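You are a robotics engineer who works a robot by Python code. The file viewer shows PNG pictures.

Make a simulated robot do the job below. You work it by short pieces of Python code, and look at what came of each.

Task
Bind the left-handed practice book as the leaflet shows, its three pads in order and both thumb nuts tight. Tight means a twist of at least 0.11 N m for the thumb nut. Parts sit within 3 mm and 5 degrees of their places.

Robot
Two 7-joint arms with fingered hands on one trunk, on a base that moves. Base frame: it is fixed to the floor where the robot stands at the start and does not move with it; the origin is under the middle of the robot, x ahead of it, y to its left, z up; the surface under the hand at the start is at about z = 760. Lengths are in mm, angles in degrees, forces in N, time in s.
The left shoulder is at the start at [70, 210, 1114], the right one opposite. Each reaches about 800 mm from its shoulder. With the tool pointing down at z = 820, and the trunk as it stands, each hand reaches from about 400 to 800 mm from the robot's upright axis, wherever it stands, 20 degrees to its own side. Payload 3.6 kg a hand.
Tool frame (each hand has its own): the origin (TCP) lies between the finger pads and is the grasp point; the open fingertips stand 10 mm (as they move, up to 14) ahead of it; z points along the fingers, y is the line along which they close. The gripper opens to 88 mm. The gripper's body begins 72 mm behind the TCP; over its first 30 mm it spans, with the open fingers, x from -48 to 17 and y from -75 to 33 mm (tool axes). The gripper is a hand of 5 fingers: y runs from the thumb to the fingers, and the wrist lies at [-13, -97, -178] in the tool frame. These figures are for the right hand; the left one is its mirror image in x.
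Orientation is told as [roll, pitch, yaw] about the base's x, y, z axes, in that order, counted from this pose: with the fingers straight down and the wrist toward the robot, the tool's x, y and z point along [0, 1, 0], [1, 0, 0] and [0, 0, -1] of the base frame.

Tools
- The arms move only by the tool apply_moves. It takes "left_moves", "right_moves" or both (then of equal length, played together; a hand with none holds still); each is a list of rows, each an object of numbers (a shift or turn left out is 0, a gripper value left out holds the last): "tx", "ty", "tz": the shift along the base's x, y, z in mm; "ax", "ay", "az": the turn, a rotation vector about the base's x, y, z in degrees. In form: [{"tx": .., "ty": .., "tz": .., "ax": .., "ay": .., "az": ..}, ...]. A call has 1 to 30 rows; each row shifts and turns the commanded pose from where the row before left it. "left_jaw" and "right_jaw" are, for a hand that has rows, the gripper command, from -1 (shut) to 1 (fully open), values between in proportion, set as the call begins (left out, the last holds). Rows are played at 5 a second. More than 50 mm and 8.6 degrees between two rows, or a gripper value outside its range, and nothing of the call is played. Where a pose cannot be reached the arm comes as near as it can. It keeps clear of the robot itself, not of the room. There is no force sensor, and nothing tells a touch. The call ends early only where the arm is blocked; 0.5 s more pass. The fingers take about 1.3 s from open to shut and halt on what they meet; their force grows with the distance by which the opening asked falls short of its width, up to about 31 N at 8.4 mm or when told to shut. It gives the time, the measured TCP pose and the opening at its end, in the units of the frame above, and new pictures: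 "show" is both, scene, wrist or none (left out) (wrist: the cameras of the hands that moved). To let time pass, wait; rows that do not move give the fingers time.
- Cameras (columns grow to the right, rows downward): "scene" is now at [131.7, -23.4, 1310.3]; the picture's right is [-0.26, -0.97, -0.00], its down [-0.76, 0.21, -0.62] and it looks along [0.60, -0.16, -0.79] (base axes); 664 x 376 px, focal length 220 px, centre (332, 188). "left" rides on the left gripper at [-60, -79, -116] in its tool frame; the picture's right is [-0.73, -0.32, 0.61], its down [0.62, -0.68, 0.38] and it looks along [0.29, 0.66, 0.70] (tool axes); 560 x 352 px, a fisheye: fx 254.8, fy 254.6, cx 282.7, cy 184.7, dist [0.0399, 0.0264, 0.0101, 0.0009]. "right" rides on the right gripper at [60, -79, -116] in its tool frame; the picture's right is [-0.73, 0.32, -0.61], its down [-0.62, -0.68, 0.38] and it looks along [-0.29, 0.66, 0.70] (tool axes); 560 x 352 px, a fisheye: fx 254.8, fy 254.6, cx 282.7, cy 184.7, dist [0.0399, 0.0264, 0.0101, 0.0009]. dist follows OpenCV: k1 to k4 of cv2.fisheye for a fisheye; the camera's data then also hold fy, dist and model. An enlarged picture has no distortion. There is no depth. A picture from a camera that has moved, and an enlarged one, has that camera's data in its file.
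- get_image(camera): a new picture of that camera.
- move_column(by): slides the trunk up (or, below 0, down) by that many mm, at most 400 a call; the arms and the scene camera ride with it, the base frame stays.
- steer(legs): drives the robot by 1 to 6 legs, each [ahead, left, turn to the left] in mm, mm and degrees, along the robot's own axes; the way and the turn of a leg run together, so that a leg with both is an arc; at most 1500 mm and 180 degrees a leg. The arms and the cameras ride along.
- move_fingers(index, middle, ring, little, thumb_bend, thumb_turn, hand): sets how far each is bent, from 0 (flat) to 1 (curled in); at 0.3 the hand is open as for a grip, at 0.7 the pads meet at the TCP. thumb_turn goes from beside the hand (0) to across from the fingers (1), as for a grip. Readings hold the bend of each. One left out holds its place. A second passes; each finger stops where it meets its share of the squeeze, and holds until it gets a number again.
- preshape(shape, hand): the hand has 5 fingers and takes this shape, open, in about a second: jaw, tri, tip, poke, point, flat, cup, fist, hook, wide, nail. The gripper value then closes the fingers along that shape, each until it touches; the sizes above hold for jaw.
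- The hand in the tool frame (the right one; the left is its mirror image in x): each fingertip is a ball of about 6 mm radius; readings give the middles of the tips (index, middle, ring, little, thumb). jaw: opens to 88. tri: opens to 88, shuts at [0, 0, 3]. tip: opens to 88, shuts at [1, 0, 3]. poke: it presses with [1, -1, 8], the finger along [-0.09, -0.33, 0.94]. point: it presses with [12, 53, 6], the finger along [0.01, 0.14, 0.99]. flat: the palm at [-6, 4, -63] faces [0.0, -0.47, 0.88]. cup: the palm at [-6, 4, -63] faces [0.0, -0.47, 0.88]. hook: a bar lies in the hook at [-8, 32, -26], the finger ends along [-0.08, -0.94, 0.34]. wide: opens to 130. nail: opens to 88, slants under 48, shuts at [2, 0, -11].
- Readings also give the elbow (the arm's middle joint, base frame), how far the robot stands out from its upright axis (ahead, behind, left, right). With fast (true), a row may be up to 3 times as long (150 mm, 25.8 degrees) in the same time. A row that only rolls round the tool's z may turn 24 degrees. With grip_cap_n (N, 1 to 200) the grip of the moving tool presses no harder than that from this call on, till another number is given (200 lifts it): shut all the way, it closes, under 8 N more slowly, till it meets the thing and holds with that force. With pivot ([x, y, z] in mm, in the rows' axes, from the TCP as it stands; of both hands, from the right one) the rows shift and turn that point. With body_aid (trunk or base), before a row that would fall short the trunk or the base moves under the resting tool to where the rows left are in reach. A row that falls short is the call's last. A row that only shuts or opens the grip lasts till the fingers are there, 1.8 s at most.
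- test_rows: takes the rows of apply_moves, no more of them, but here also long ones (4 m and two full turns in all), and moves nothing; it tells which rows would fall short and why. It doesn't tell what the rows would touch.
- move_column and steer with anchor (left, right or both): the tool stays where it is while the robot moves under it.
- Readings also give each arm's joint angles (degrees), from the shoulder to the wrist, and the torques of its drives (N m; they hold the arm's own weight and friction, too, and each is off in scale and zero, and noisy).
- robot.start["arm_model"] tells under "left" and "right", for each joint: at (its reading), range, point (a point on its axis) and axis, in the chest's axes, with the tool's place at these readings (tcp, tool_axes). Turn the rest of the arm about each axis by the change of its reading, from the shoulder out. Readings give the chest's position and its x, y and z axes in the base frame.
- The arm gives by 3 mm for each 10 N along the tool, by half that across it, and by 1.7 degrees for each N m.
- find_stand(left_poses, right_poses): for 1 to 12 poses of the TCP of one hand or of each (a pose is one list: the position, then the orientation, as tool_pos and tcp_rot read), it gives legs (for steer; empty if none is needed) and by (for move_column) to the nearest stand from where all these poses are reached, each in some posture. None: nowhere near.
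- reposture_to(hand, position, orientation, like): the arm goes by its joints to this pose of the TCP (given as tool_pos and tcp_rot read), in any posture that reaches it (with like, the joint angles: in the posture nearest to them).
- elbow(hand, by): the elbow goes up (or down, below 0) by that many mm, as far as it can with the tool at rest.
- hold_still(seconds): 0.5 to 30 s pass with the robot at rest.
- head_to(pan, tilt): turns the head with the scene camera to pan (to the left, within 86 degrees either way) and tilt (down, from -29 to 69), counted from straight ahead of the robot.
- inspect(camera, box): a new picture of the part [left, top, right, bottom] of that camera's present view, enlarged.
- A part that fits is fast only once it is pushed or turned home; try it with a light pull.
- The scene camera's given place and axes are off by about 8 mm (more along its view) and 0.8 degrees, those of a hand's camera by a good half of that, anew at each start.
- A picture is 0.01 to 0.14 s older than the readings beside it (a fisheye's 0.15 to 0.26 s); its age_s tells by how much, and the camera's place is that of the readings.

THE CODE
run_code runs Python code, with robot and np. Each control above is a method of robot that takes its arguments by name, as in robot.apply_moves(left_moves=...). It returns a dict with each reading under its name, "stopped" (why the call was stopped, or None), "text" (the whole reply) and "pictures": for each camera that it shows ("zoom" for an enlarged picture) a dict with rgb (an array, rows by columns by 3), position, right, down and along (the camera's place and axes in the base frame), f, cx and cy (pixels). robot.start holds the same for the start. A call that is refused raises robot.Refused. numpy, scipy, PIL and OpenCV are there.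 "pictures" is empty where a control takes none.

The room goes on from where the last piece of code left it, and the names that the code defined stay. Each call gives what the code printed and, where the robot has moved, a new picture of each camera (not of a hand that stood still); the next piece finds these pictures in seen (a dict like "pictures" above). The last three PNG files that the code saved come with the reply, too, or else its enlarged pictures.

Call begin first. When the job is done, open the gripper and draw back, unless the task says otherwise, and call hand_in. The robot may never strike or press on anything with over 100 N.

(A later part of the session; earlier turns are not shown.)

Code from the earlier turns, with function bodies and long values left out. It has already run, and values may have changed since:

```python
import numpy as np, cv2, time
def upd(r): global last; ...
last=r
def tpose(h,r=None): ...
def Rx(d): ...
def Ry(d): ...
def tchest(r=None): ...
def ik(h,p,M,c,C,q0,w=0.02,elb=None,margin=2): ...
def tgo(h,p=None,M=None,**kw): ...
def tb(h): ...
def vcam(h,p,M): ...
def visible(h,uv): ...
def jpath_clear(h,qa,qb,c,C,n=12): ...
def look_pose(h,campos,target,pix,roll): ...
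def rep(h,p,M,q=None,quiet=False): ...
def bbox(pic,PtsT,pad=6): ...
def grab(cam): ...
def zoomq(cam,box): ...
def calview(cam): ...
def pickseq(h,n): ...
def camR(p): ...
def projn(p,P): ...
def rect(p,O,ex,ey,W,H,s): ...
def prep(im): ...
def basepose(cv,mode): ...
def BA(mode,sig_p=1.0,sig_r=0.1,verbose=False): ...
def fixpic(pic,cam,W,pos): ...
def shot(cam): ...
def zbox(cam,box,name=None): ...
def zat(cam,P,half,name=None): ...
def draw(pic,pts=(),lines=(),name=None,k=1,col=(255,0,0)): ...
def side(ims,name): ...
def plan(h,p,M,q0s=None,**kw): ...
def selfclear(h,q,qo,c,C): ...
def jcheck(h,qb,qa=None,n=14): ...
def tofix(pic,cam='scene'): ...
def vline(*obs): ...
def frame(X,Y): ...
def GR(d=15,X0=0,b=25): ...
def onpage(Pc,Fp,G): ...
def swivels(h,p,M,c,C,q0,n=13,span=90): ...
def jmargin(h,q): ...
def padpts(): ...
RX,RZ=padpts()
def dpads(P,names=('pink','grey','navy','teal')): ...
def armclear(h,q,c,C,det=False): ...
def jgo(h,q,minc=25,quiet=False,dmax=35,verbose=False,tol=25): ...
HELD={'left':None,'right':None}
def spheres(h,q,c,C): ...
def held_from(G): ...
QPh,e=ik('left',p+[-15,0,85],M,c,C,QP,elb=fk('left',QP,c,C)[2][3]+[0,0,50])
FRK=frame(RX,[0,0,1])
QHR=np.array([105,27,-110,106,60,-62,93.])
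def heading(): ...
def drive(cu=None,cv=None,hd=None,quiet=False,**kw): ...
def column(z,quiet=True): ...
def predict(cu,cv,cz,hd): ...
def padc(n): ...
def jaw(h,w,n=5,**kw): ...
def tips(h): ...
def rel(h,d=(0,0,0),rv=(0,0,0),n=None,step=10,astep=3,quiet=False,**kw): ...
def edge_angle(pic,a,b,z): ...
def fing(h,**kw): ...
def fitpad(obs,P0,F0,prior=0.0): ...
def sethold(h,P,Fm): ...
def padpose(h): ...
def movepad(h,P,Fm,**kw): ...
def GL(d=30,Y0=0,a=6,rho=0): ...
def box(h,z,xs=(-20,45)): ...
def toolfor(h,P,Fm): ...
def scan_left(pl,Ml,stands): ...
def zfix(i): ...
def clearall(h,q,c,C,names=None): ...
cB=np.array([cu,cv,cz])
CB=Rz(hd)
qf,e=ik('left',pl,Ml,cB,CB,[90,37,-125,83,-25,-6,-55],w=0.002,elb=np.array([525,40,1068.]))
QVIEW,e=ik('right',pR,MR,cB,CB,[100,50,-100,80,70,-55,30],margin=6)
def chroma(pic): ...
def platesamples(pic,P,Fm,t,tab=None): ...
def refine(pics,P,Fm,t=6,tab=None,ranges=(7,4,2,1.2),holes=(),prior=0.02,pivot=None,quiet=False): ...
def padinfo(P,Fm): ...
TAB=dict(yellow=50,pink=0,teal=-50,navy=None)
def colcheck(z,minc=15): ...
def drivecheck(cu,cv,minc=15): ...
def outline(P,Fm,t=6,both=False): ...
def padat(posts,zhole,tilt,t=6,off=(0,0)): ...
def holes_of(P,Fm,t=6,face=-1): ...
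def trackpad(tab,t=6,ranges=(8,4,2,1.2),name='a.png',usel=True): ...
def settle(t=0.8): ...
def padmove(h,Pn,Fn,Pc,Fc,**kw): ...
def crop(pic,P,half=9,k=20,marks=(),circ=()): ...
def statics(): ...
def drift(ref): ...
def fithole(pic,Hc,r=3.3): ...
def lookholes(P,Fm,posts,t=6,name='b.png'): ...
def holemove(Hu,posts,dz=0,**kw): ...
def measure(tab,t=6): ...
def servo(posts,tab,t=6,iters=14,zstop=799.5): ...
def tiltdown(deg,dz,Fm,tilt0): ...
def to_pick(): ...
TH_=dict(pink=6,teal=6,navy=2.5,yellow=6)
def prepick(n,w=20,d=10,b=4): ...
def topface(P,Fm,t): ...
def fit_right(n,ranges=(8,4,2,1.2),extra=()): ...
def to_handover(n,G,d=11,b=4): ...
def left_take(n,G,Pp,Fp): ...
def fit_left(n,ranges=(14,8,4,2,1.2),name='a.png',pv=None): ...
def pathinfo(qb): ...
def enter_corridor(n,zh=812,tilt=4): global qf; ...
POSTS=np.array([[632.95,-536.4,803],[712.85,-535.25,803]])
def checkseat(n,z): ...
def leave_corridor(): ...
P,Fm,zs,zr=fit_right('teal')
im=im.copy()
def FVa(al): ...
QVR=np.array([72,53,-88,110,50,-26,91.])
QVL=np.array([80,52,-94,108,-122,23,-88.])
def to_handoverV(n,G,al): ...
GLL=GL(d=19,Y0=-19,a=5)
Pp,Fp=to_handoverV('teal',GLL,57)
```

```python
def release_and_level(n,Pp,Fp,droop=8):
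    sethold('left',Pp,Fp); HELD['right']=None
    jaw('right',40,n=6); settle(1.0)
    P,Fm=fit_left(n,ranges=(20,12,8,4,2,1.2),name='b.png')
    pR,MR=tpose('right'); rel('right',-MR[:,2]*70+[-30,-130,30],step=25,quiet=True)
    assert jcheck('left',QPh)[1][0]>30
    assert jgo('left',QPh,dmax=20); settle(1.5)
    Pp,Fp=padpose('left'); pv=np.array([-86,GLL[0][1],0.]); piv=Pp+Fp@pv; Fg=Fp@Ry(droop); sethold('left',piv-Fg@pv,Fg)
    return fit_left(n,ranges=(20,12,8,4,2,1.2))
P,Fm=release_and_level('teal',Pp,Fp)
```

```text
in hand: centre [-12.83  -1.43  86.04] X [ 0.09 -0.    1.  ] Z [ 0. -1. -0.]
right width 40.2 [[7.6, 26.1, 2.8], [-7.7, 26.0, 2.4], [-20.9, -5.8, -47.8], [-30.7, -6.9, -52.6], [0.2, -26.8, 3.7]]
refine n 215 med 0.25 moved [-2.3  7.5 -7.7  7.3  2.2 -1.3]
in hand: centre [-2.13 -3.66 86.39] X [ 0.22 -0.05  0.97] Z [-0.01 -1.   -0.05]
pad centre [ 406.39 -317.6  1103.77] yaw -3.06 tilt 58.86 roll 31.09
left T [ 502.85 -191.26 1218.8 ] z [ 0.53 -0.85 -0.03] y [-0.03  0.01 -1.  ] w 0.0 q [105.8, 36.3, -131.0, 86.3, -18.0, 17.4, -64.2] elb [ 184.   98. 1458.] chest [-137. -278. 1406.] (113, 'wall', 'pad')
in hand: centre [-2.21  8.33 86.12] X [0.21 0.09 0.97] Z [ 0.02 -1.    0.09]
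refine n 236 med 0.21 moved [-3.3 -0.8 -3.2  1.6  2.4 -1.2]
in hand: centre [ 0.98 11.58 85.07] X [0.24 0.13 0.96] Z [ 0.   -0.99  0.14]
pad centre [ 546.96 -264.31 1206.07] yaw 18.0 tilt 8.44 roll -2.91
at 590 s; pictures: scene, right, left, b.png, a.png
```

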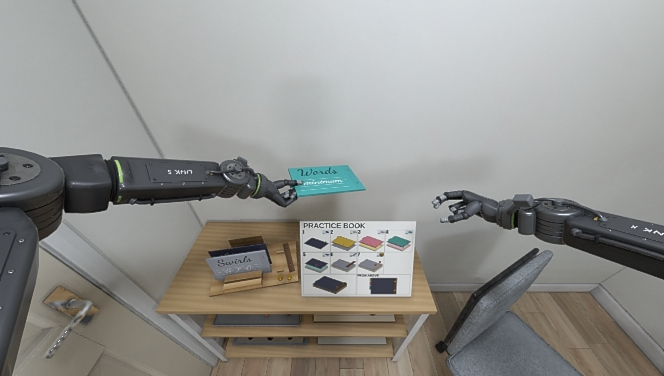

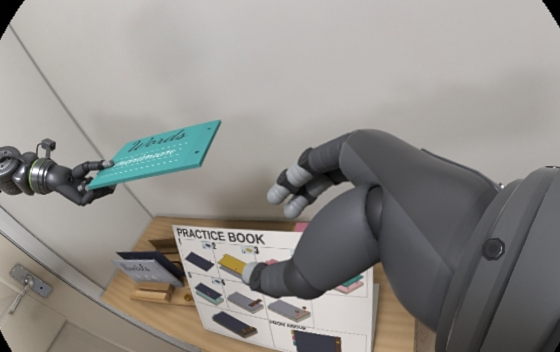

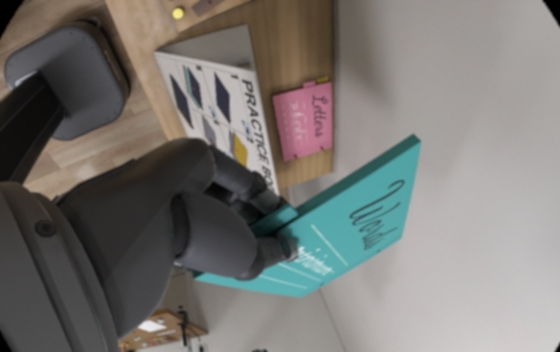

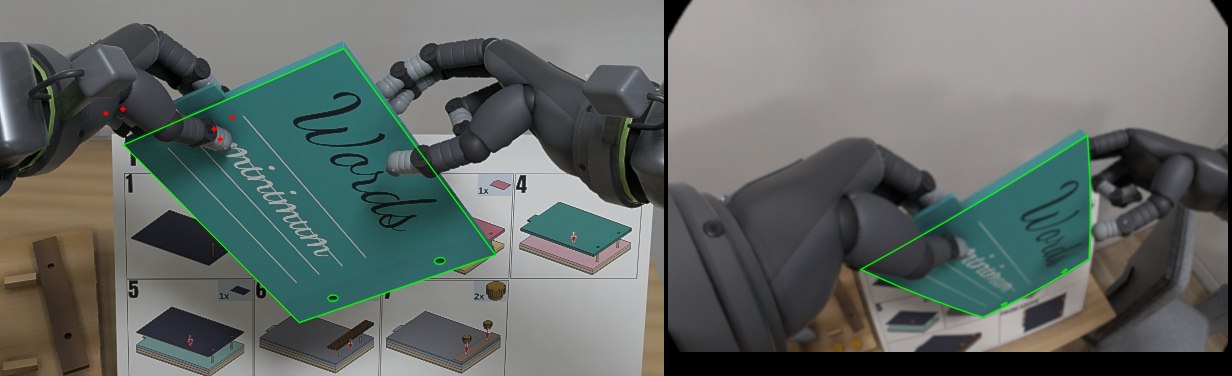

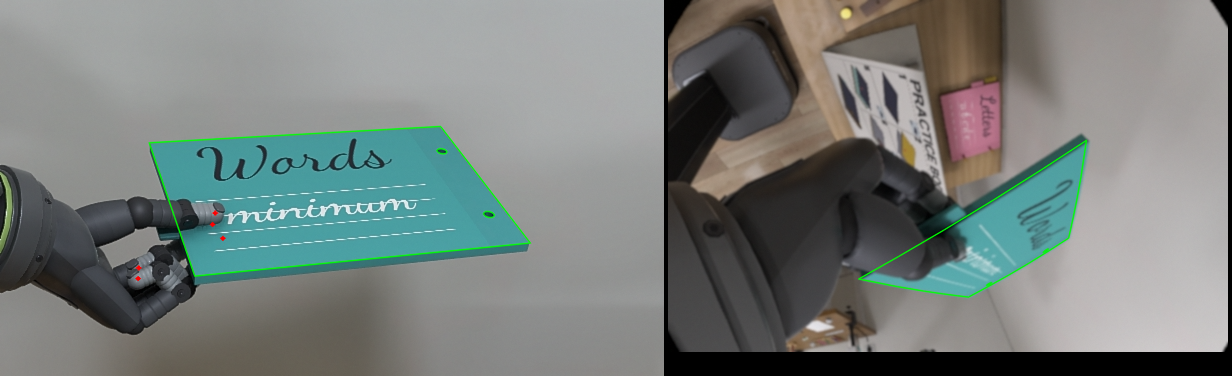

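```python
def enter_corridor(n,zh=812,tilt=5.5):
    global qf
    t=TH_[n]
    pl,Ml=toolfor('left',*padat(POSTS,zh,tilt,t))
    qf,e=ik('left',pl,Ml,cB,CB,[90,37,-125,83,-25,0,-55],w=0.002,elb=np.array([525,36,1074.])); print(qf.round(),round(e,2),clearall('left',qf,cB,CB))
    drive(hd=-33,quiet=True)
    assert jgo('left',qf,quiet=True,dmax=20,tol=45)
    assert jgo('right',QVIEW,quiet=True); jaw('right',60,n=2)
    drive(cB[0]-14,cB[1]+68,quiet=True); upd(robot.head_to(pan=5,tilt=40)); settle(1.0)
    P,Fm=fit_left(n,ranges=(8,4,2,1.2))
    Pt,Ft=padat(POSTS,zh,tilt,t); c,C=tchest(); padmove('left',Pt+c-cB,Ft,P,Fm,astep=1.5,step=4)
    colcheck(1150,12); drivecheck(42,-48,12); colcheck(1112,12); drivecheck(44,-72,12); settle(1.0); tb('left')
    P,Fm,zr,zr2=trackpad(TAB[n],t,name='b.png')
    padmove('left',*padat(POSTS,zh,tilt,t,off=(-21,0)),P,Fm,step=4,astep=1); print(clearall('left',last['left_joint angles'],*tchest()))
PN=('grey','navy')
enter_corridor('teal')
P,Fm,zr,zr2=trackpad(TAB['teal']); REF=statics(); Hu=lookholes(P,Fm,POSTS)
```

```text
[  94.   36. -127.   88.   10.   -6.  -91.] 0.01 {'leaf': (29, 'fore'), 'pads': (50, 'fore'), 'wall': (19, 'pad'), 'lwall': (274, 'elbow')}
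right width 59.8 [[7.1, 36.1, 3.9], [-6.8, 34.8, 2.7], [-20.9, -5.8, -47.8], [-30.7, -6.9, -52.6], [-0.9, -37.0, 3.3]]
refine n 219 med 0.22 moved [ 3.  -0.2  0.   0.7  0.3  1.5]
in hand: centre [-1.88 11.62 85.97] X [0.21 0.14 0.97] Z [-0.   -0.99  0.15]
pad centre [ 654.4  -384.27 1148.63] yaw 1.1 tilt 6.24 roll -0.72
left T [ 637.04 -290.1  1156.4 ] z [ 0.22 -0.97  0.05] y [ 0.04 -0.05 -1.  ] w 0.0 q [94.8, 39.4, -127.5, 89.7, -0.6, -4.8, -83.4] elb [ 515.  126. 1408.] chest [  35.  -18. 1405.] (33, 'wall', 'pad')
to 1150 {('left', 'leaf'): (21, 'wrist'), ('left', 'pads'): (68, 'fore'), ('left', 'wall'): (32, 'pad')}
to 42 -48 {('left', 'leaf'): (23, 'fore'), ('left', 'pads'): (69, 'fore'), ('left', 'wall'): (24, 'pad')}
to 1112 {('left', 'leaf'): (23, 'fore'), ('left', 'pads'): (54, 'fore'), ('left', 'wall'): (25, 'pad'), ('right', 'leaf'): (58, 'fing')}
to 44 -72 {('left', 'leaf'): (27, 'fore'), ('left', 'pads'): (53, 'fore'), ('left', 'wall'): (23, 'pad'), ('right', 'leaf'): (57, 'fing')}
left T [ 648.43 -342.69  865.1 ] z [ 0.22 -0.97  0.06] y [ 0.04 -0.05 -1.  ] w 0.0 q [95.5, 38.9, -128.7, 89.4, -9.5, -4.6, -73.7] elb [ 527.   69. 1116.] chest [  46.  -72. 1112.] (21, 'wall', 'pad')
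refine n 226 med 0.12 moved [-1.2 -1.8  0.4 -0.2  0.2 -0.6]
in hand: centre [-0.31 11.26 87.46] X [0.22 0.14 0.96] Z [-0.01 -0.99  0.15]
pad centre [ 668.3  -428.37  858.71] yaw -0.07 tilt 5.33 roll -0.04
holes [[ 628.18 -519.65  847.21]
 [ 708.18 -519.74  847.15]]
left T [ 652.54 -338.43  829.6 ] z [ 0.24 -0.97  0.05] y [ 0.04 -0.04 -1.  ] w 0.0 q [88.1, 38.9, -124.3, 85.8, -12.5, -5.3, -74.9] elb [ 526.   64. 1089.] chest [  46.  -72. 1112.] (17, 'wall', 'pad')
{'leaf': (42, 'fore'), 'pads': (41, 'fore'), 'wall': (17, 'pad'), 'lwall': (253, 'elbow')}
refine n 226 med 0.07 moved [-0.7 -1.  -0.9  0.4 -1.1 -0.1]
in hand: centre [ 0.67 12.14 88.23] X [0.22 0.15 0.96] Z [ 0.01 -0.99  0.15]
pad centre [ 673.35 -424.78  821.92] yaw 1.06 tilt 6.08 roll 1.16
holes [[ 635.11 -516.58  808.38]
 [ 715.08 -515.28  810.  ]]
holes under [[635.11, -516.58, 808.38], [715.28, -515.38, 810.0]] minus posts [[2.16, 19.82, 5.38], [2.43, 19.87, 7.0]]
at 623 s; pictures: scene, right, left, a.png, b.png
```

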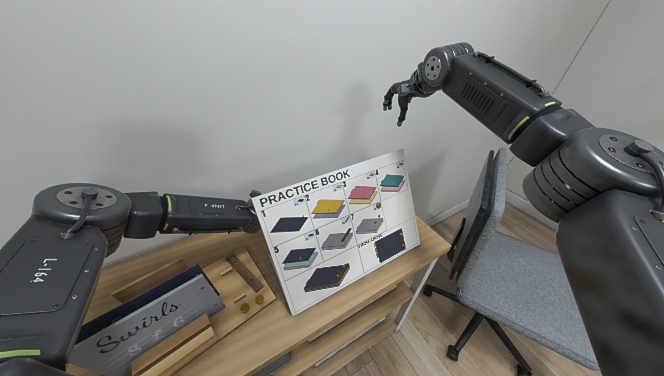

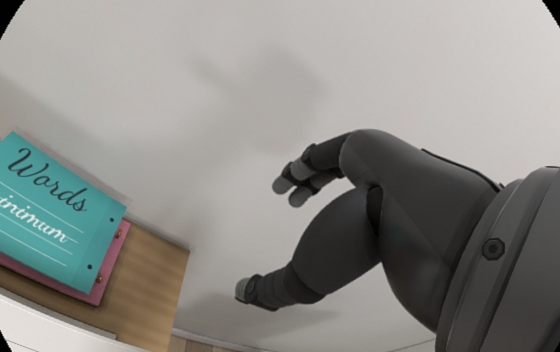

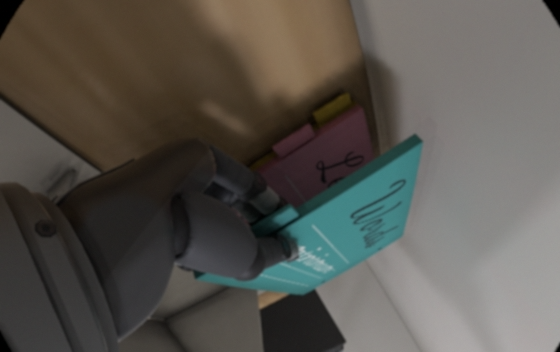

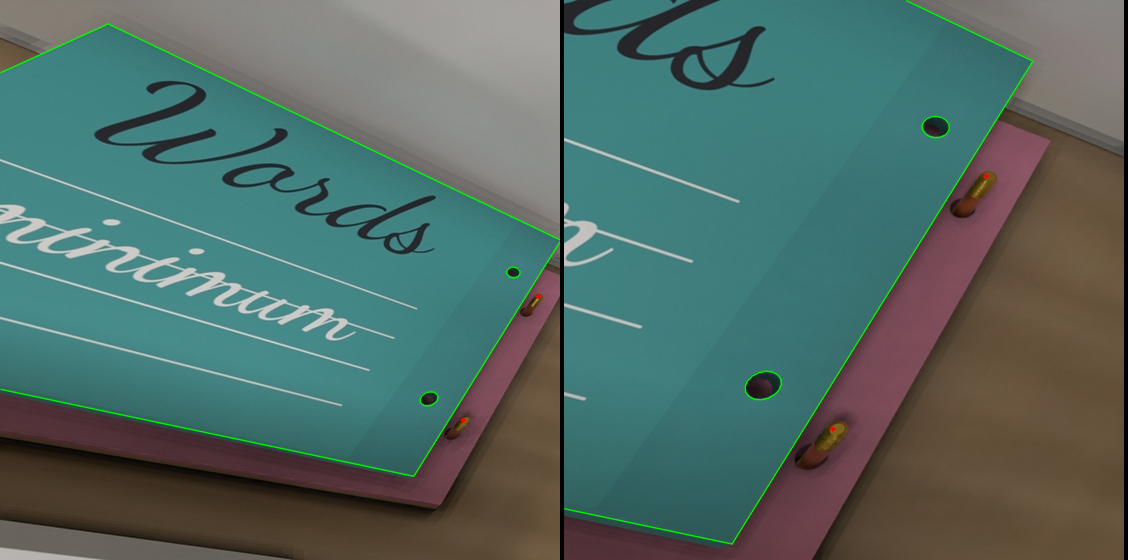

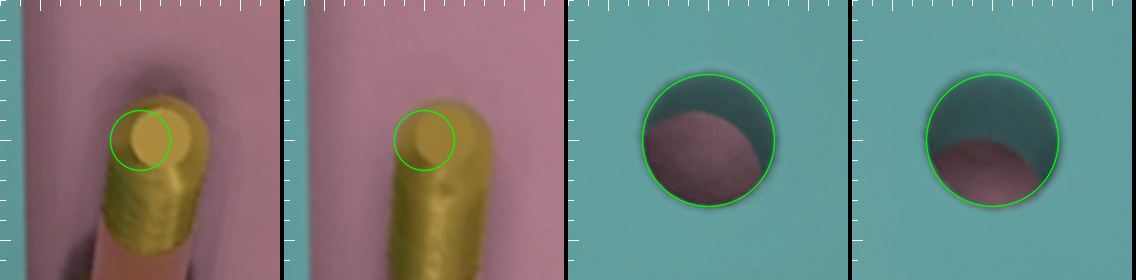

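```python
POSTS=POSTS+np.array([[0.1,-1.05,0],[0.05,-1.0,0]])
padmove('left',*padat(POSTS,811,5.8,off=(-18,0)),P,Fm,step=2,astep=0.5)
P,Fm,Hu=servo(POSTS,TAB['teal'],iters=16)
```

```text
left T [ 648.88 -341.61  831.2 ] z [ 0.24 -0.97  0.05] y [ 0.02 -0.04 -1.  ] w 0.0 q [88.4, 38.5, -124.4, 85.8, -11.8, -4.8, -74.3] elb [ 526.   64. 1089.] chest [  46.  -72. 1112.] (21, 'wall', 'pad')
0 err [[-2.0, 17.9, 8.7], [-1.8, 17.8, 7.7]] tilt 5.7 tcp [ 648.9 -341.6  831. ]
1 err [[-0.9, 0.8, 4.7], [-0.7, 0.6, 4.0]] tilt 5.7 tcp [ 650.3 -358.6  826.8]
2 err [[1.3, -0.6, 3.1], [1.7, -0.9, 2.6]] tilt 6.0 tcp [ 652.4 -359.3  825.7]
3 err [[0.1, 0.4, 2.9], [0.2, 0.2, 2.6]] tilt 5.8 tcp [ 652.4 -358.5  826.7]
4 err [[-0.1, -0.2, 2.3], [0.1, -0.5, 2.2]] tilt 5.7 tcp [ 651.7 -360.   825.8]
5 err [[-0.3, 0.7, 0.2], [-0.2, 0.4, 0.2]] tilt 5.7 tcp [ 652.1 -359.8  822.7]
6 err [[-0.0, 0.3, -2.9], [0.1, 0.0, -2.9]] tilt 5.8 tcp [ 651.9 -361.   819.2]
7 err [[-0.6, -0.3, -4.2], [-0.5, -0.3, -6.9]] tilt 5.5 tcp [ 652.4 -359.   817.8]
entered
at 637 s; pictures: scene, left, a.png
```

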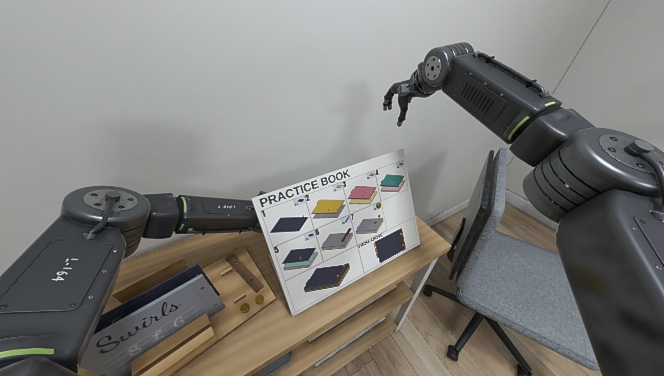

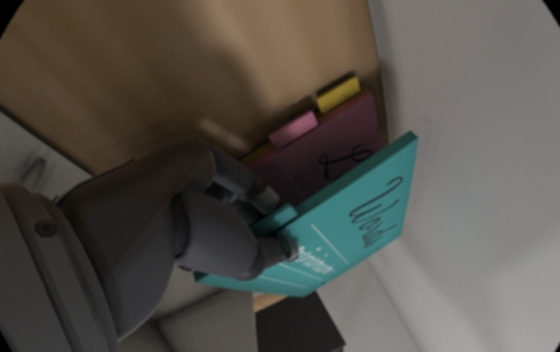

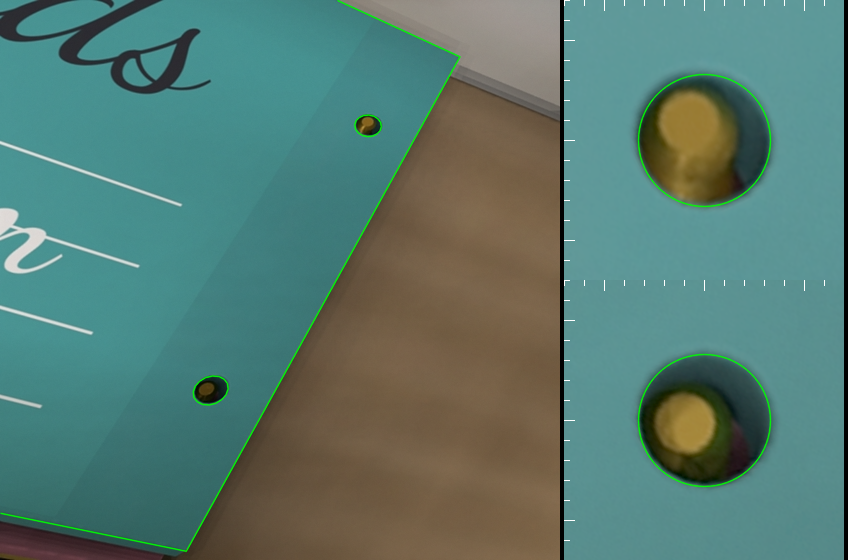

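```python
X=Fm[:,0].copy();X[2]=0;X/=np.linalg.norm(X);Y=np.array([-X[1],X[0],0])
rel('left',[0,0,-1],Y*2.5,n=5); settle(); print(clearall('left',last['left_joint angles'],*tchest()))
P,Fm,zr,zr2=trackpad(TAB['teal'],name='b.png')
if holes_of(P,Fm)[:,2].max()<796:
    fing('left',thumb_bend=0.55); settle()
    R=shot('right'); L=shot('left'); zr=zat('right',[672,-440,790],140); side([zr,L],'a.png')
```

```text
left T [ 650.09 -359.63  816.2 ] z [ 0.24 -0.97  0.01] y [ 0.01 -0.   -1.  ] w 0.0 q [88.7, 33.2, -127.2, 81.0, -10.2, -4.1, -72.6] elb [ 524.   37. 1089.] chest [  46.  -72. 1112.] (23, 'wall', 'pad')
{'leaf': (31, 'fore'), 'pads': (50, 'fore'), 'wall': (22, 'pad'), 'lwall': (262, 'upper')}
refine n 235 med 0.09 moved [ 2.2  0.3  2.1 -0.6 -1.8  0.1]
in hand: centre [ 0.55 10.66 88.55] X [0.22 0.13 0.97] Z [ 0.01 -0.99  0.13]
pad centre [ 670.72 -445.72  806.08] yaw 1.0 tilt 7.13 roll -0.28
holes [[ 632.3  -537.34  791.88]
 [ 712.29 -535.89  791.48]]
left [0.69, 0.68, 1.0, 1.0, 0.6, 1.0] [[-7.6, 7.2, 3.2], [8.8, 7.0, 4.8], [21.2, -4.1, -55.4], [30.6, -4.5, -59.3], [2.2, -23.4, 2.2]] 16.5
at 641 s; pictures: scene, left, b.png, a.png
```

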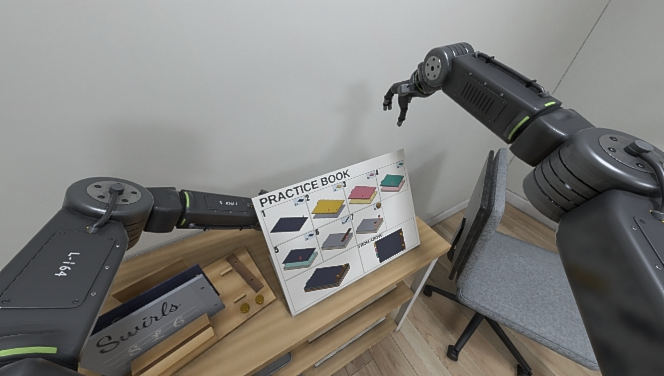

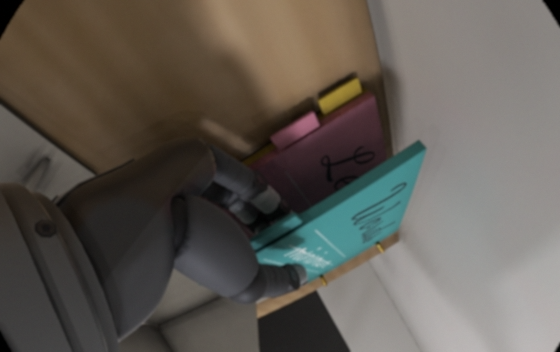

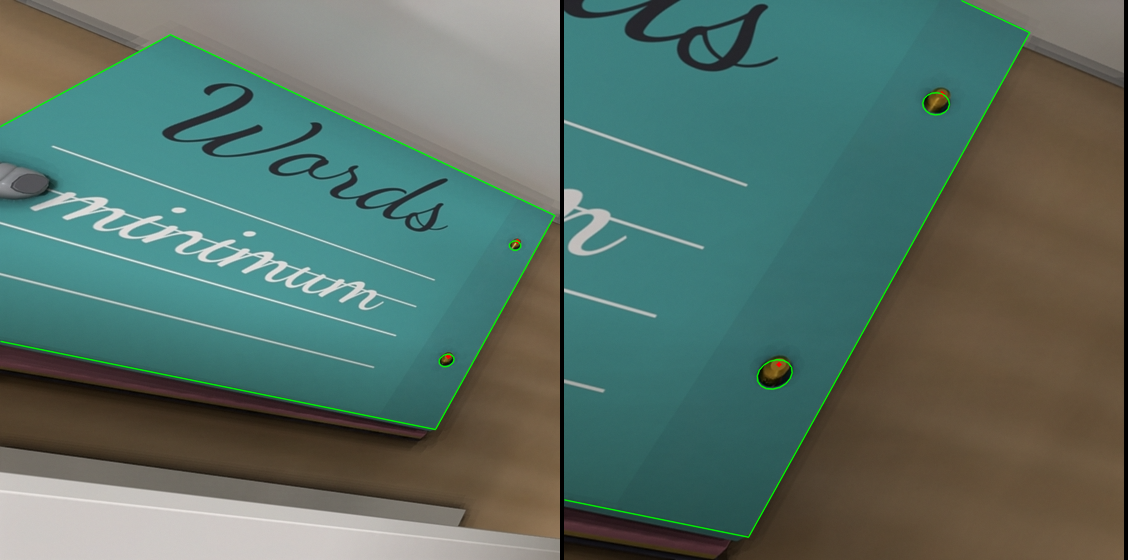

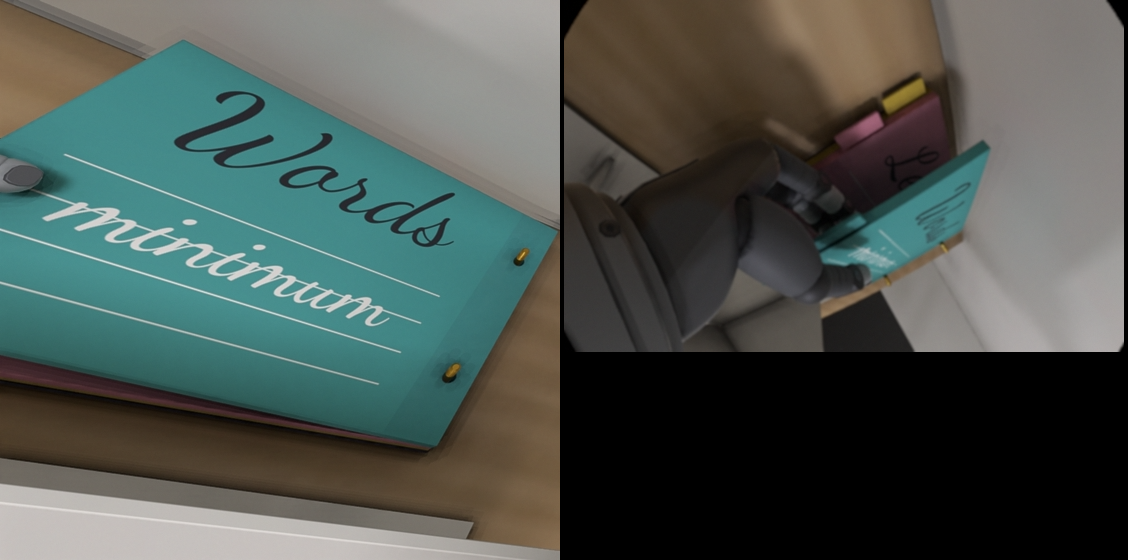

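```python
HELD['left']=None
rel('left',[0,52,2],n=3); settle()
print(clearall('left',last['left_joint angles'],*tchest()))
P,Fm=checkseat('teal',776)
```

```text
left T [ 651.07 -308.61  818.4 ] z [ 0.24 -0.97  0.01] y [ 0.02 -0.01 -1.  ] w 15.5 q [89.0, 42.7, -126.6, 88.6, -13.6, -4.0, -74.8] elb [ 525.   89. 1092.] chest [  45.  -72. 1112.] (5, 'pads', 'fore')
{'leaf': (59, 'fore'), 'pads': (32, 'fore'), 'wall': (62, 'cam'), 'lwall': (232, 'elbow')}
refine n 216 med 0.1 moved [-0.3  0.3  1.2  0.  -0.3 -0.1]
pad centre [ 671.27 -444.54  780.19] yaw 0.8 tilt 0.04 roll 0.33
[[ 632.58 -537.09  776.9 ]
 [ 712.57 -535.97  777.36]]
at 643 s; pictures: scene, left, a.png
```

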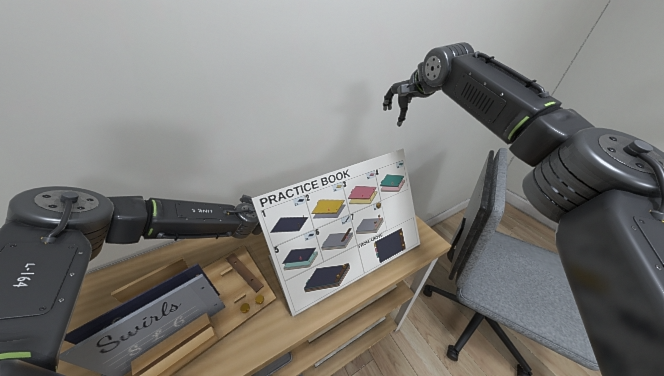

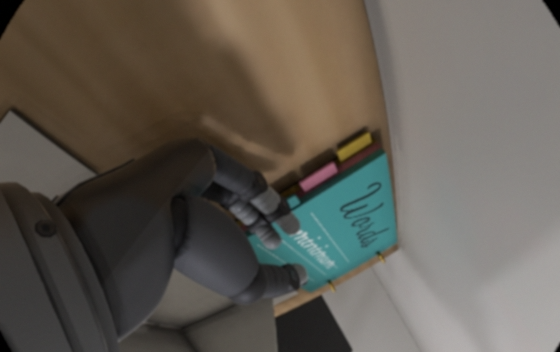

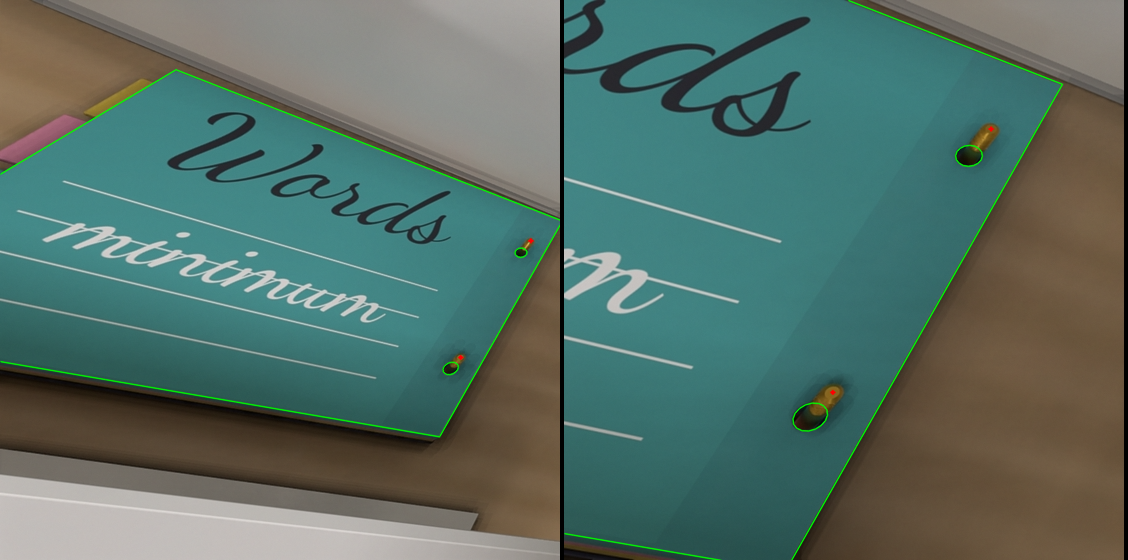

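```python
leave_corridor()
to_pick()
pr,Mr,R,zr,zs,z2,zfar=prepick('navy',w=20,d=10)
side([draw(z2,tips('right'),topface(padc('navy'),FRK,2.5)+topface(padc('grey'),FRK,6)),draw(zs,tips('right'),topface(padc('navy'),FRK,2.5)+topface(padc('grey'),FRK,6))],'a.png')
```

```text
to 1400 {('left', 'leaf'): (22, 'wrist'), ('left', 'pads'): (32, 'fore'), ('left', 'wall'): (62, 'cam'), ('right', 'leaf'): (58, 'fing')}
left T [ 280.18 -295.12 1651.2 ] z [-0.58 -0.57  0.58] y [ 0.73 -0.05  0.68] w 15.4 q [105.2, 30.4, -93.2, 103.4, -87.3, -61.7, -90.8] elb [ 200.   69. 1460.] chest [-135. -271. 1391.] (249, 'lwall', 'elbow')
right T [ 357.9   -84.13 1045.1 ] z [-0.03  0.14 -0.99] y [ 0.98  0.17 -0.01] w 60.1 q [65.4, -5.7, -92.7, 75.3, 30.7, -68.4, 84.4] elb [ 204. -423. 1266.] chest [-135. -271. 1391.] (124, 'pads', 'fing')
right width 19.3 [[6.3, 16.0, 3.6], [-7.8, 15.6, 4.0], [-20.9, -5.8, -47.8], [-30.7, -6.9, -52.6], [0.7, -15.8, 3.7]]
right T [498.43  72.75 934.9 ] z [-0.01  0.07 -1.  ] y [ 0.98  0.17 -0.  ] w 19.3 q [64.7, -7.6, -94.7, 72.2, 29.7, -69.6, 83.3] elb [ 341. -253. 1166.] chest [   3. -109. 1297.] (7, 'pads', 'fing')
at 683 s; pictures: scene, right, left, a.png
```

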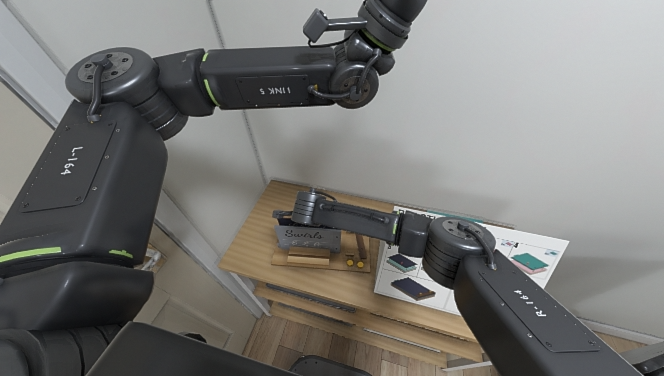

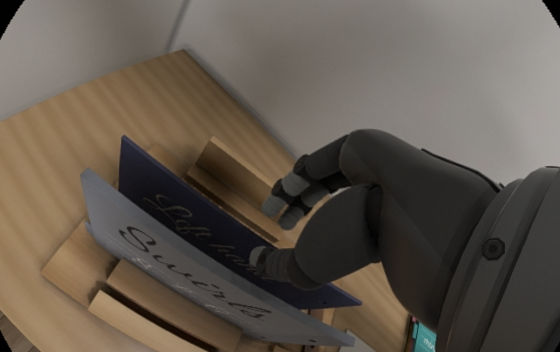

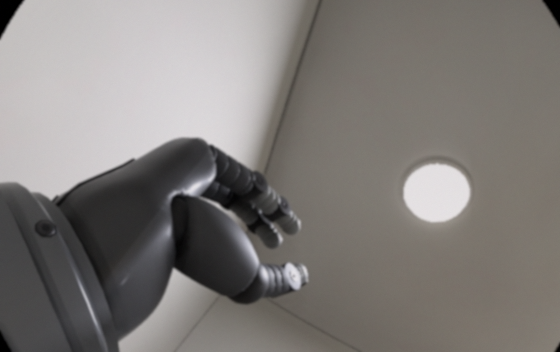

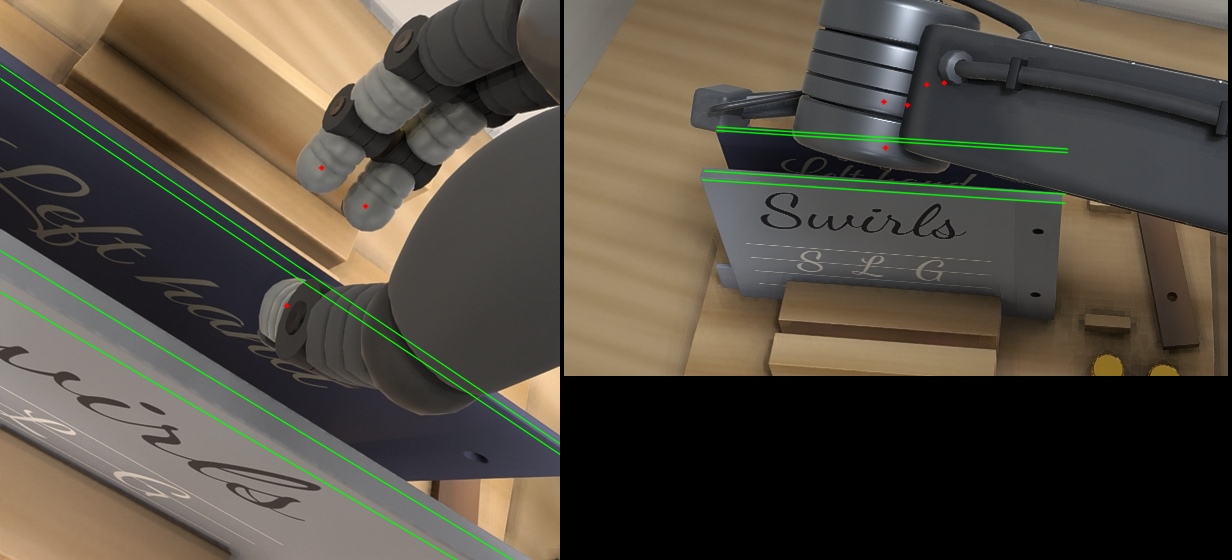

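```python
rel('right',-RX*15-RZ*5.5,step=6,quiet=True); rel('right',[0,0,-27],step=5); Ra=shot('right')
jaw('right',14,n=3); rel('right',RZ*2.5,quiet=True)
jaw('right',0,n=7)
rel('right',[0,0,45],step=6); settle(); print(last['right_fingertips']); Rb=shot('right'); side([Ra,Rb],'b.png')
HELD['right']=held_from(GR(d=12,X0=-15,b=4))
column(1400); rel('right',[0,0,35],step=10,quiet=True); settle(1.0)
P,Fm,zs,zr=fit_right('navy')
side([draw(zs,[],outline(P,Fm,2.5)),draw(zr,[],outline(P,Fm,2.5))],'a.png')
```

```text
right T [501.9   87.23 908.  ] z [-0.01  0.07 -1.  ] y [ 0.98  0.17 -0.  ] w 19.3 q [60.3, -12.1, -93.6, 62.7, 26.3, -65.6, 80.7] elb [ 326. -227. 1152.] chest [   3. -109. 1298.] (-19, 'pads', 'fing')
right width 13.0 [[7.2, 12.7, 2.6], [-6.5, 13.5, 3.6], [-20.9, -6.3, -46.4], [-30.7, -6.9, -52.6], [-0.1, -13.4, 3.2]]
right width 0.0 [[6.9, 6.1, 3.3], [-7.5, 3.6, 2.8], [-21.5, -6.2, -53.0], [-30.4, -7.8, -57.9], [-0.4, -4.3, 2.0]]
right T [498.61  86.23 951.1 ] z [-0.01  0.07 -1.  ] y [0.98 0.17 0.  ] w 0.0 q [63.6, -9.9, -90.2, 70.5, 28.3, -72.2, 79.9] elb [ 337. -242. 1166.] chest [   3. -109. 1298.] (26, 'pads', 'fing')
[[6.9, 6.1, 3.3], [-8.3, 4.1, 3.2], [-20.7, -3.3, -54.8], [-31.3, -5.3, -59.4], [0.0, -3.8, 1.6]]
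refine n 206 med 0.17 moved [-7.2  3.  -2.8 -0.3  6.  -1. ]
in hand: centre [-15.26  -6.52  63.86] X [-1.   -0.02 -0.06] Z [ 0.03 -0.99 -0.1 ]
at 698 s; pictures: scene, right, left, b.png, a.png
```

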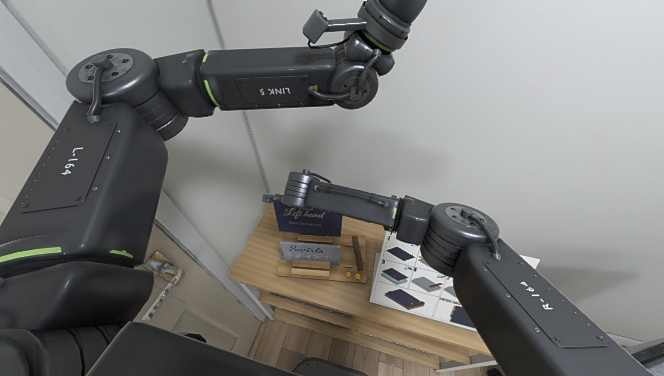

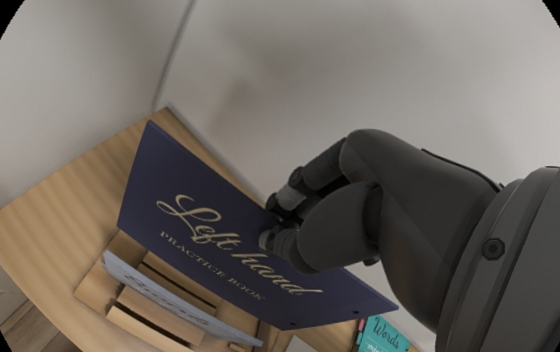

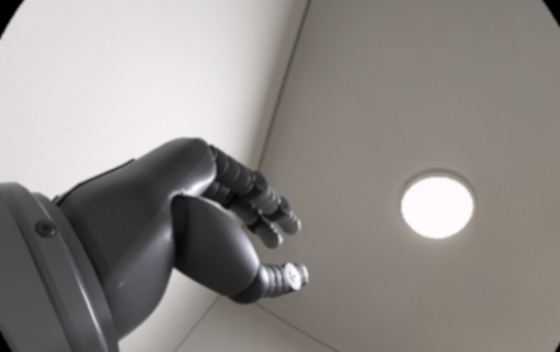

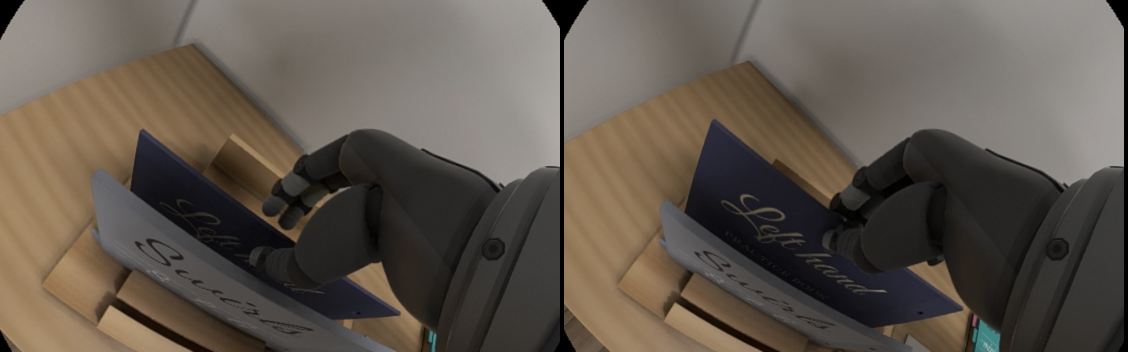

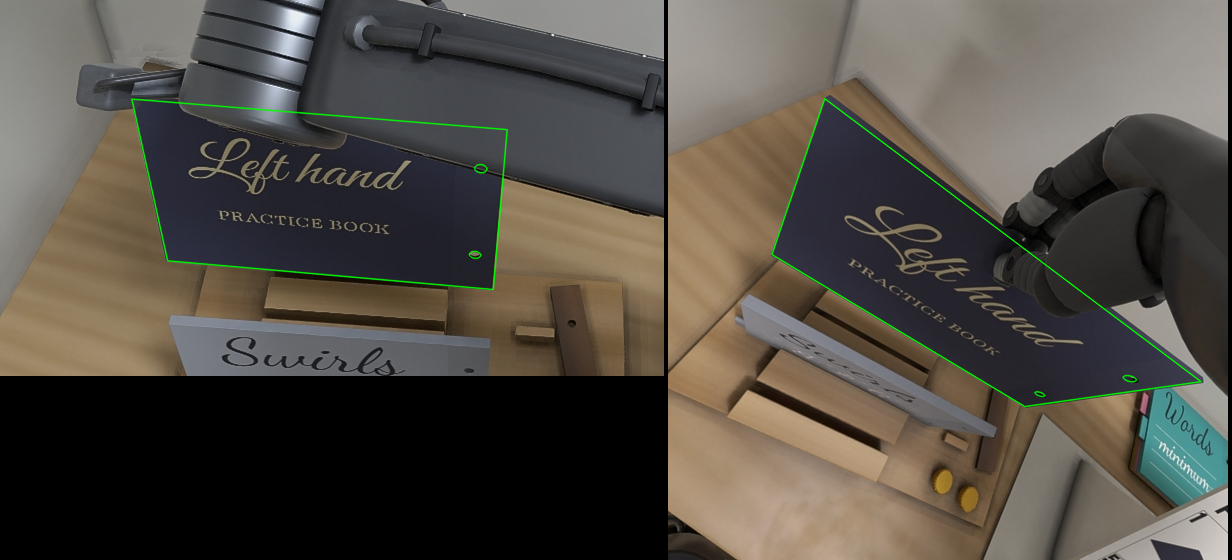

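```python
GLL=GL(d=17,Y0=-5,a=6)
Pp,Fp=to_handoverV('navy',GLL,50)
```

```text
[ 60.  56. -79. 110.  36. -22.  99.] 0.012709472279814891
refine n 227 med 0.28 moved [-0.7 -3.8 -0.7 -3.1  1.6 -1.8]
in hand: centre [-18.07  -7.05  61.16] X [-0.99 -0.06 -0.11] Z [ 0.07 -0.99 -0.09]
pad centre [ 412.45 -319.42 1117.7 ] yaw -3.63 tilt 46.72 roll 43.23
left width 38.8 [[-7.2, 25.4, 3.6], [7.9, 26.1, 3.5], [20.8, -5.3, -45.5], [30.4, -7.0, -51.3], [0.5, -26.9, 2.9]]
[  81.   61.  -88.  106.  -92.   28. -121.] ((126, 'lwall', 'elbow'), array([ 95, 129]))
left T [ 418.8  -218.63 1208.8 ] z [-0.04 -0.75 -0.66] y [ 1.   -0.03 -0.03] w 38.9 q [74.3, 50.2, -84.8, 107.6, -117.8, 30.6, -97.1] elb [ 145.  157. 1344.] chest [-132. -271. 1402.] (162, 'lwall', 'elbow')
refine n 295 med 0.23 moved [ 0.4  0.2 -0.3 -0.  -0.5  0.1]
in hand: centre [-18.22  -6.72  61.56] X [-0.99 -0.05 -0.11] Z [ 0.06 -0.99 -0.09]
at 724 s; pictures: scene, right, left, a.png
```

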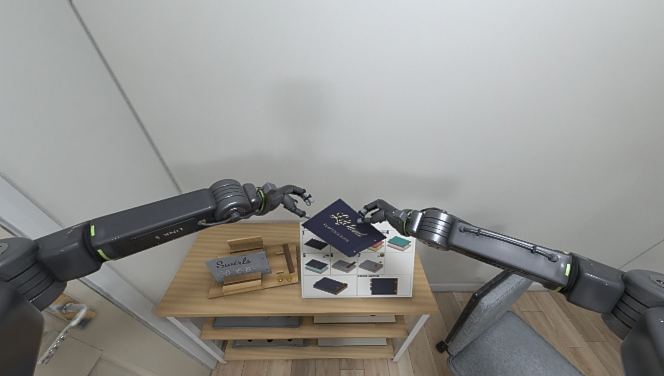

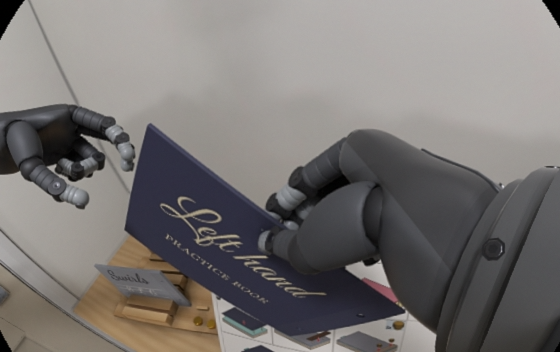

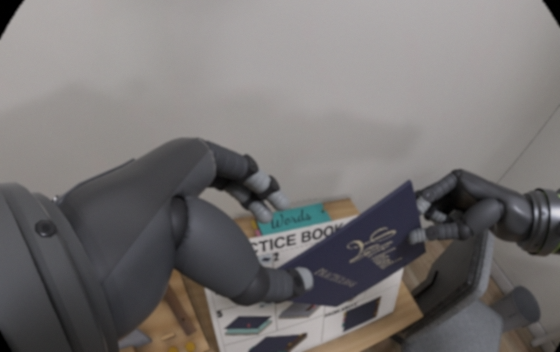

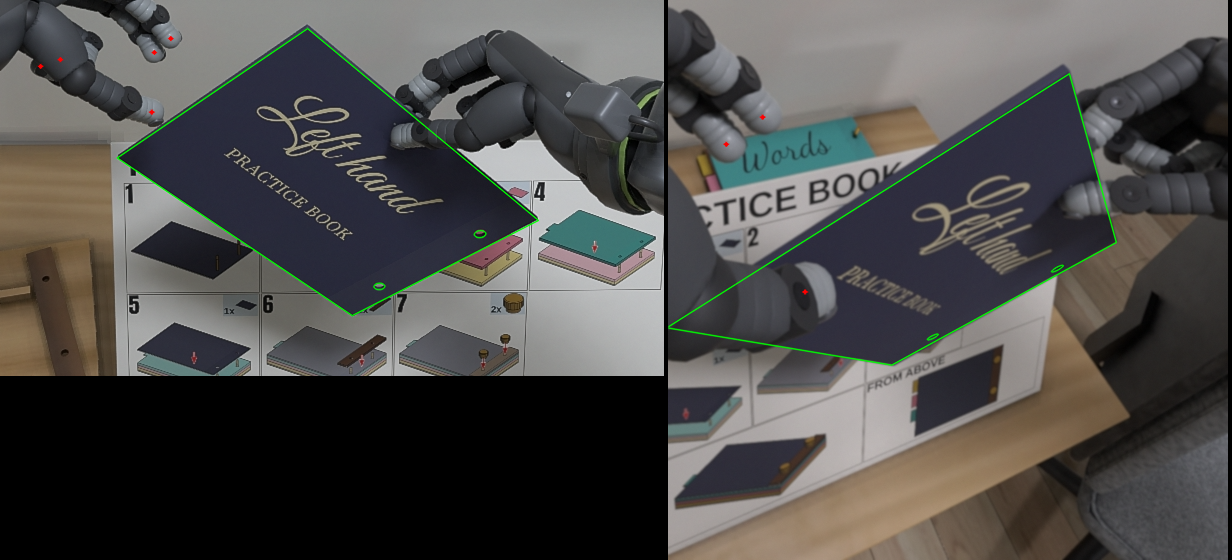

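```python
left_take('navy',GLL,Pp,Fp)
```

```text
left T [ 416.6  -225.44 1204.9 ] z [-0.04 -0.76 -0.65] y [ 1.   -0.03 -0.03] w 38.9 q [72.8, 49.3, -84.1, 108.0, -121.8, 30.8, -93.9] elb [ 148.  153. 1342.] chest [-132. -271. 1402.] (166, 'lwall', 'elbow')
left T [ 416.54 -254.47 1179.6 ] z [-0.04 -0.76 -0.65] y [ 1.   -0.03 -0.03] w 38.9 q [68.3, 44.3, -82.9, 106.0, -130.1, 31.5, -88.9] elb [ 159.  134. 1318.] chest [-132. -271. 1402.] (151, 'leaf', 'fing')
left width 10.5 [[-6.7, 10.9, 2.9], [6.6, 10.9, 3.0], [20.8, -4.5, -50.0], [30.5, -7.5, -55.4], [0.5, -11.6, 2.2]]
left width 0.0 [[-6.9, 5.3, 3.5], [6.2, 4.7, 2.4], [21.2, -5.7, -51.7], [30.5, -6.3, -57.2], [0.0, -4.1, 1.4]]
at 731 s; pictures: scene, left, a.png
```

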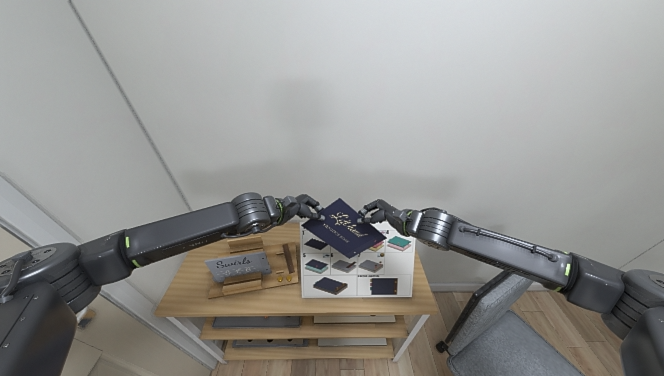

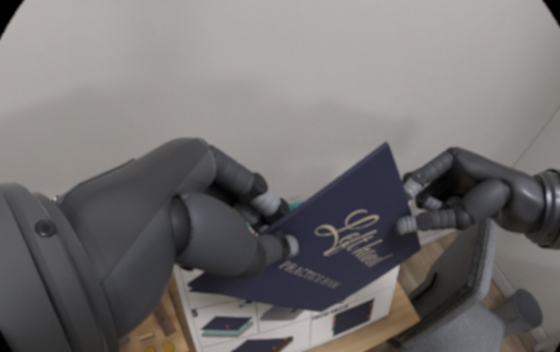

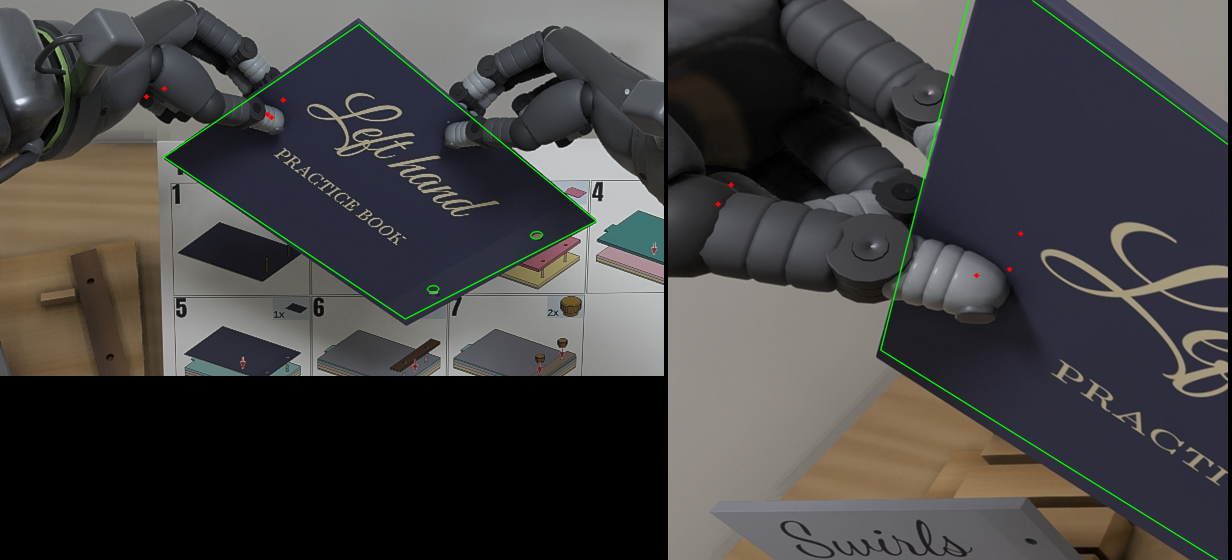

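```python
P,Fm=release_and_level('navy',Pp,Fp,droop=6)
```

```text
in hand: centre [ 4.41 -0.63 89.88] X [0.1  0.   0.99] Z [ 0. -1.  0.]
right width 39.9 [[7.9, 26.1, 2.5], [-7.4, 25.7, 3.3], [-21.0, -4.8, -47.1], [-31.0, -7.1, -52.3], [-0.6, -27.7, 2.0]]
refine n 229 med 0.34 moved [-4.6  5.4 -5.   4.5  3.5 -0.7]
in hand: centre [11.72 -5.28 89.26] X [ 0.18 -0.05  0.98] Z [-0.04 -1.   -0.05]
pad centre [ 407.92 -313.83 1112.35] yaw -8.27 tilt 50.95 roll 38.64
left T [ 506.79 -190.56 1215.7 ] z [ 0.52 -0.85 -0.02] y [-0.03  0.01 -1.  ] w 0.0 q [106.0, 36.0, -131.8, 86.2, -14.7, 17.2, -67.4] elb [ 191.   99. 1456.] chest [-133. -272. 1404.] (119, 'wall', 'pad')
in hand: centre [11.98  3.72 89.22] X [0.18 0.05 0.98] Z [-0.02 -1.    0.06]
refine n 239 med 0.19 moved [ 1.4  2.6 -2.1 -0.4  2.8  1. ]
in hand: centre [ 9.41  5.85 87.76] X [0.17 0.06 0.98] Z [-0.07 -0.99  0.07]
pad centre [ 544.18 -270.38 1208.26] yaw 21.53 tilt 4.5 roll -5.59
at 746 s; pictures: scene, right, left, b.png, a.png
```

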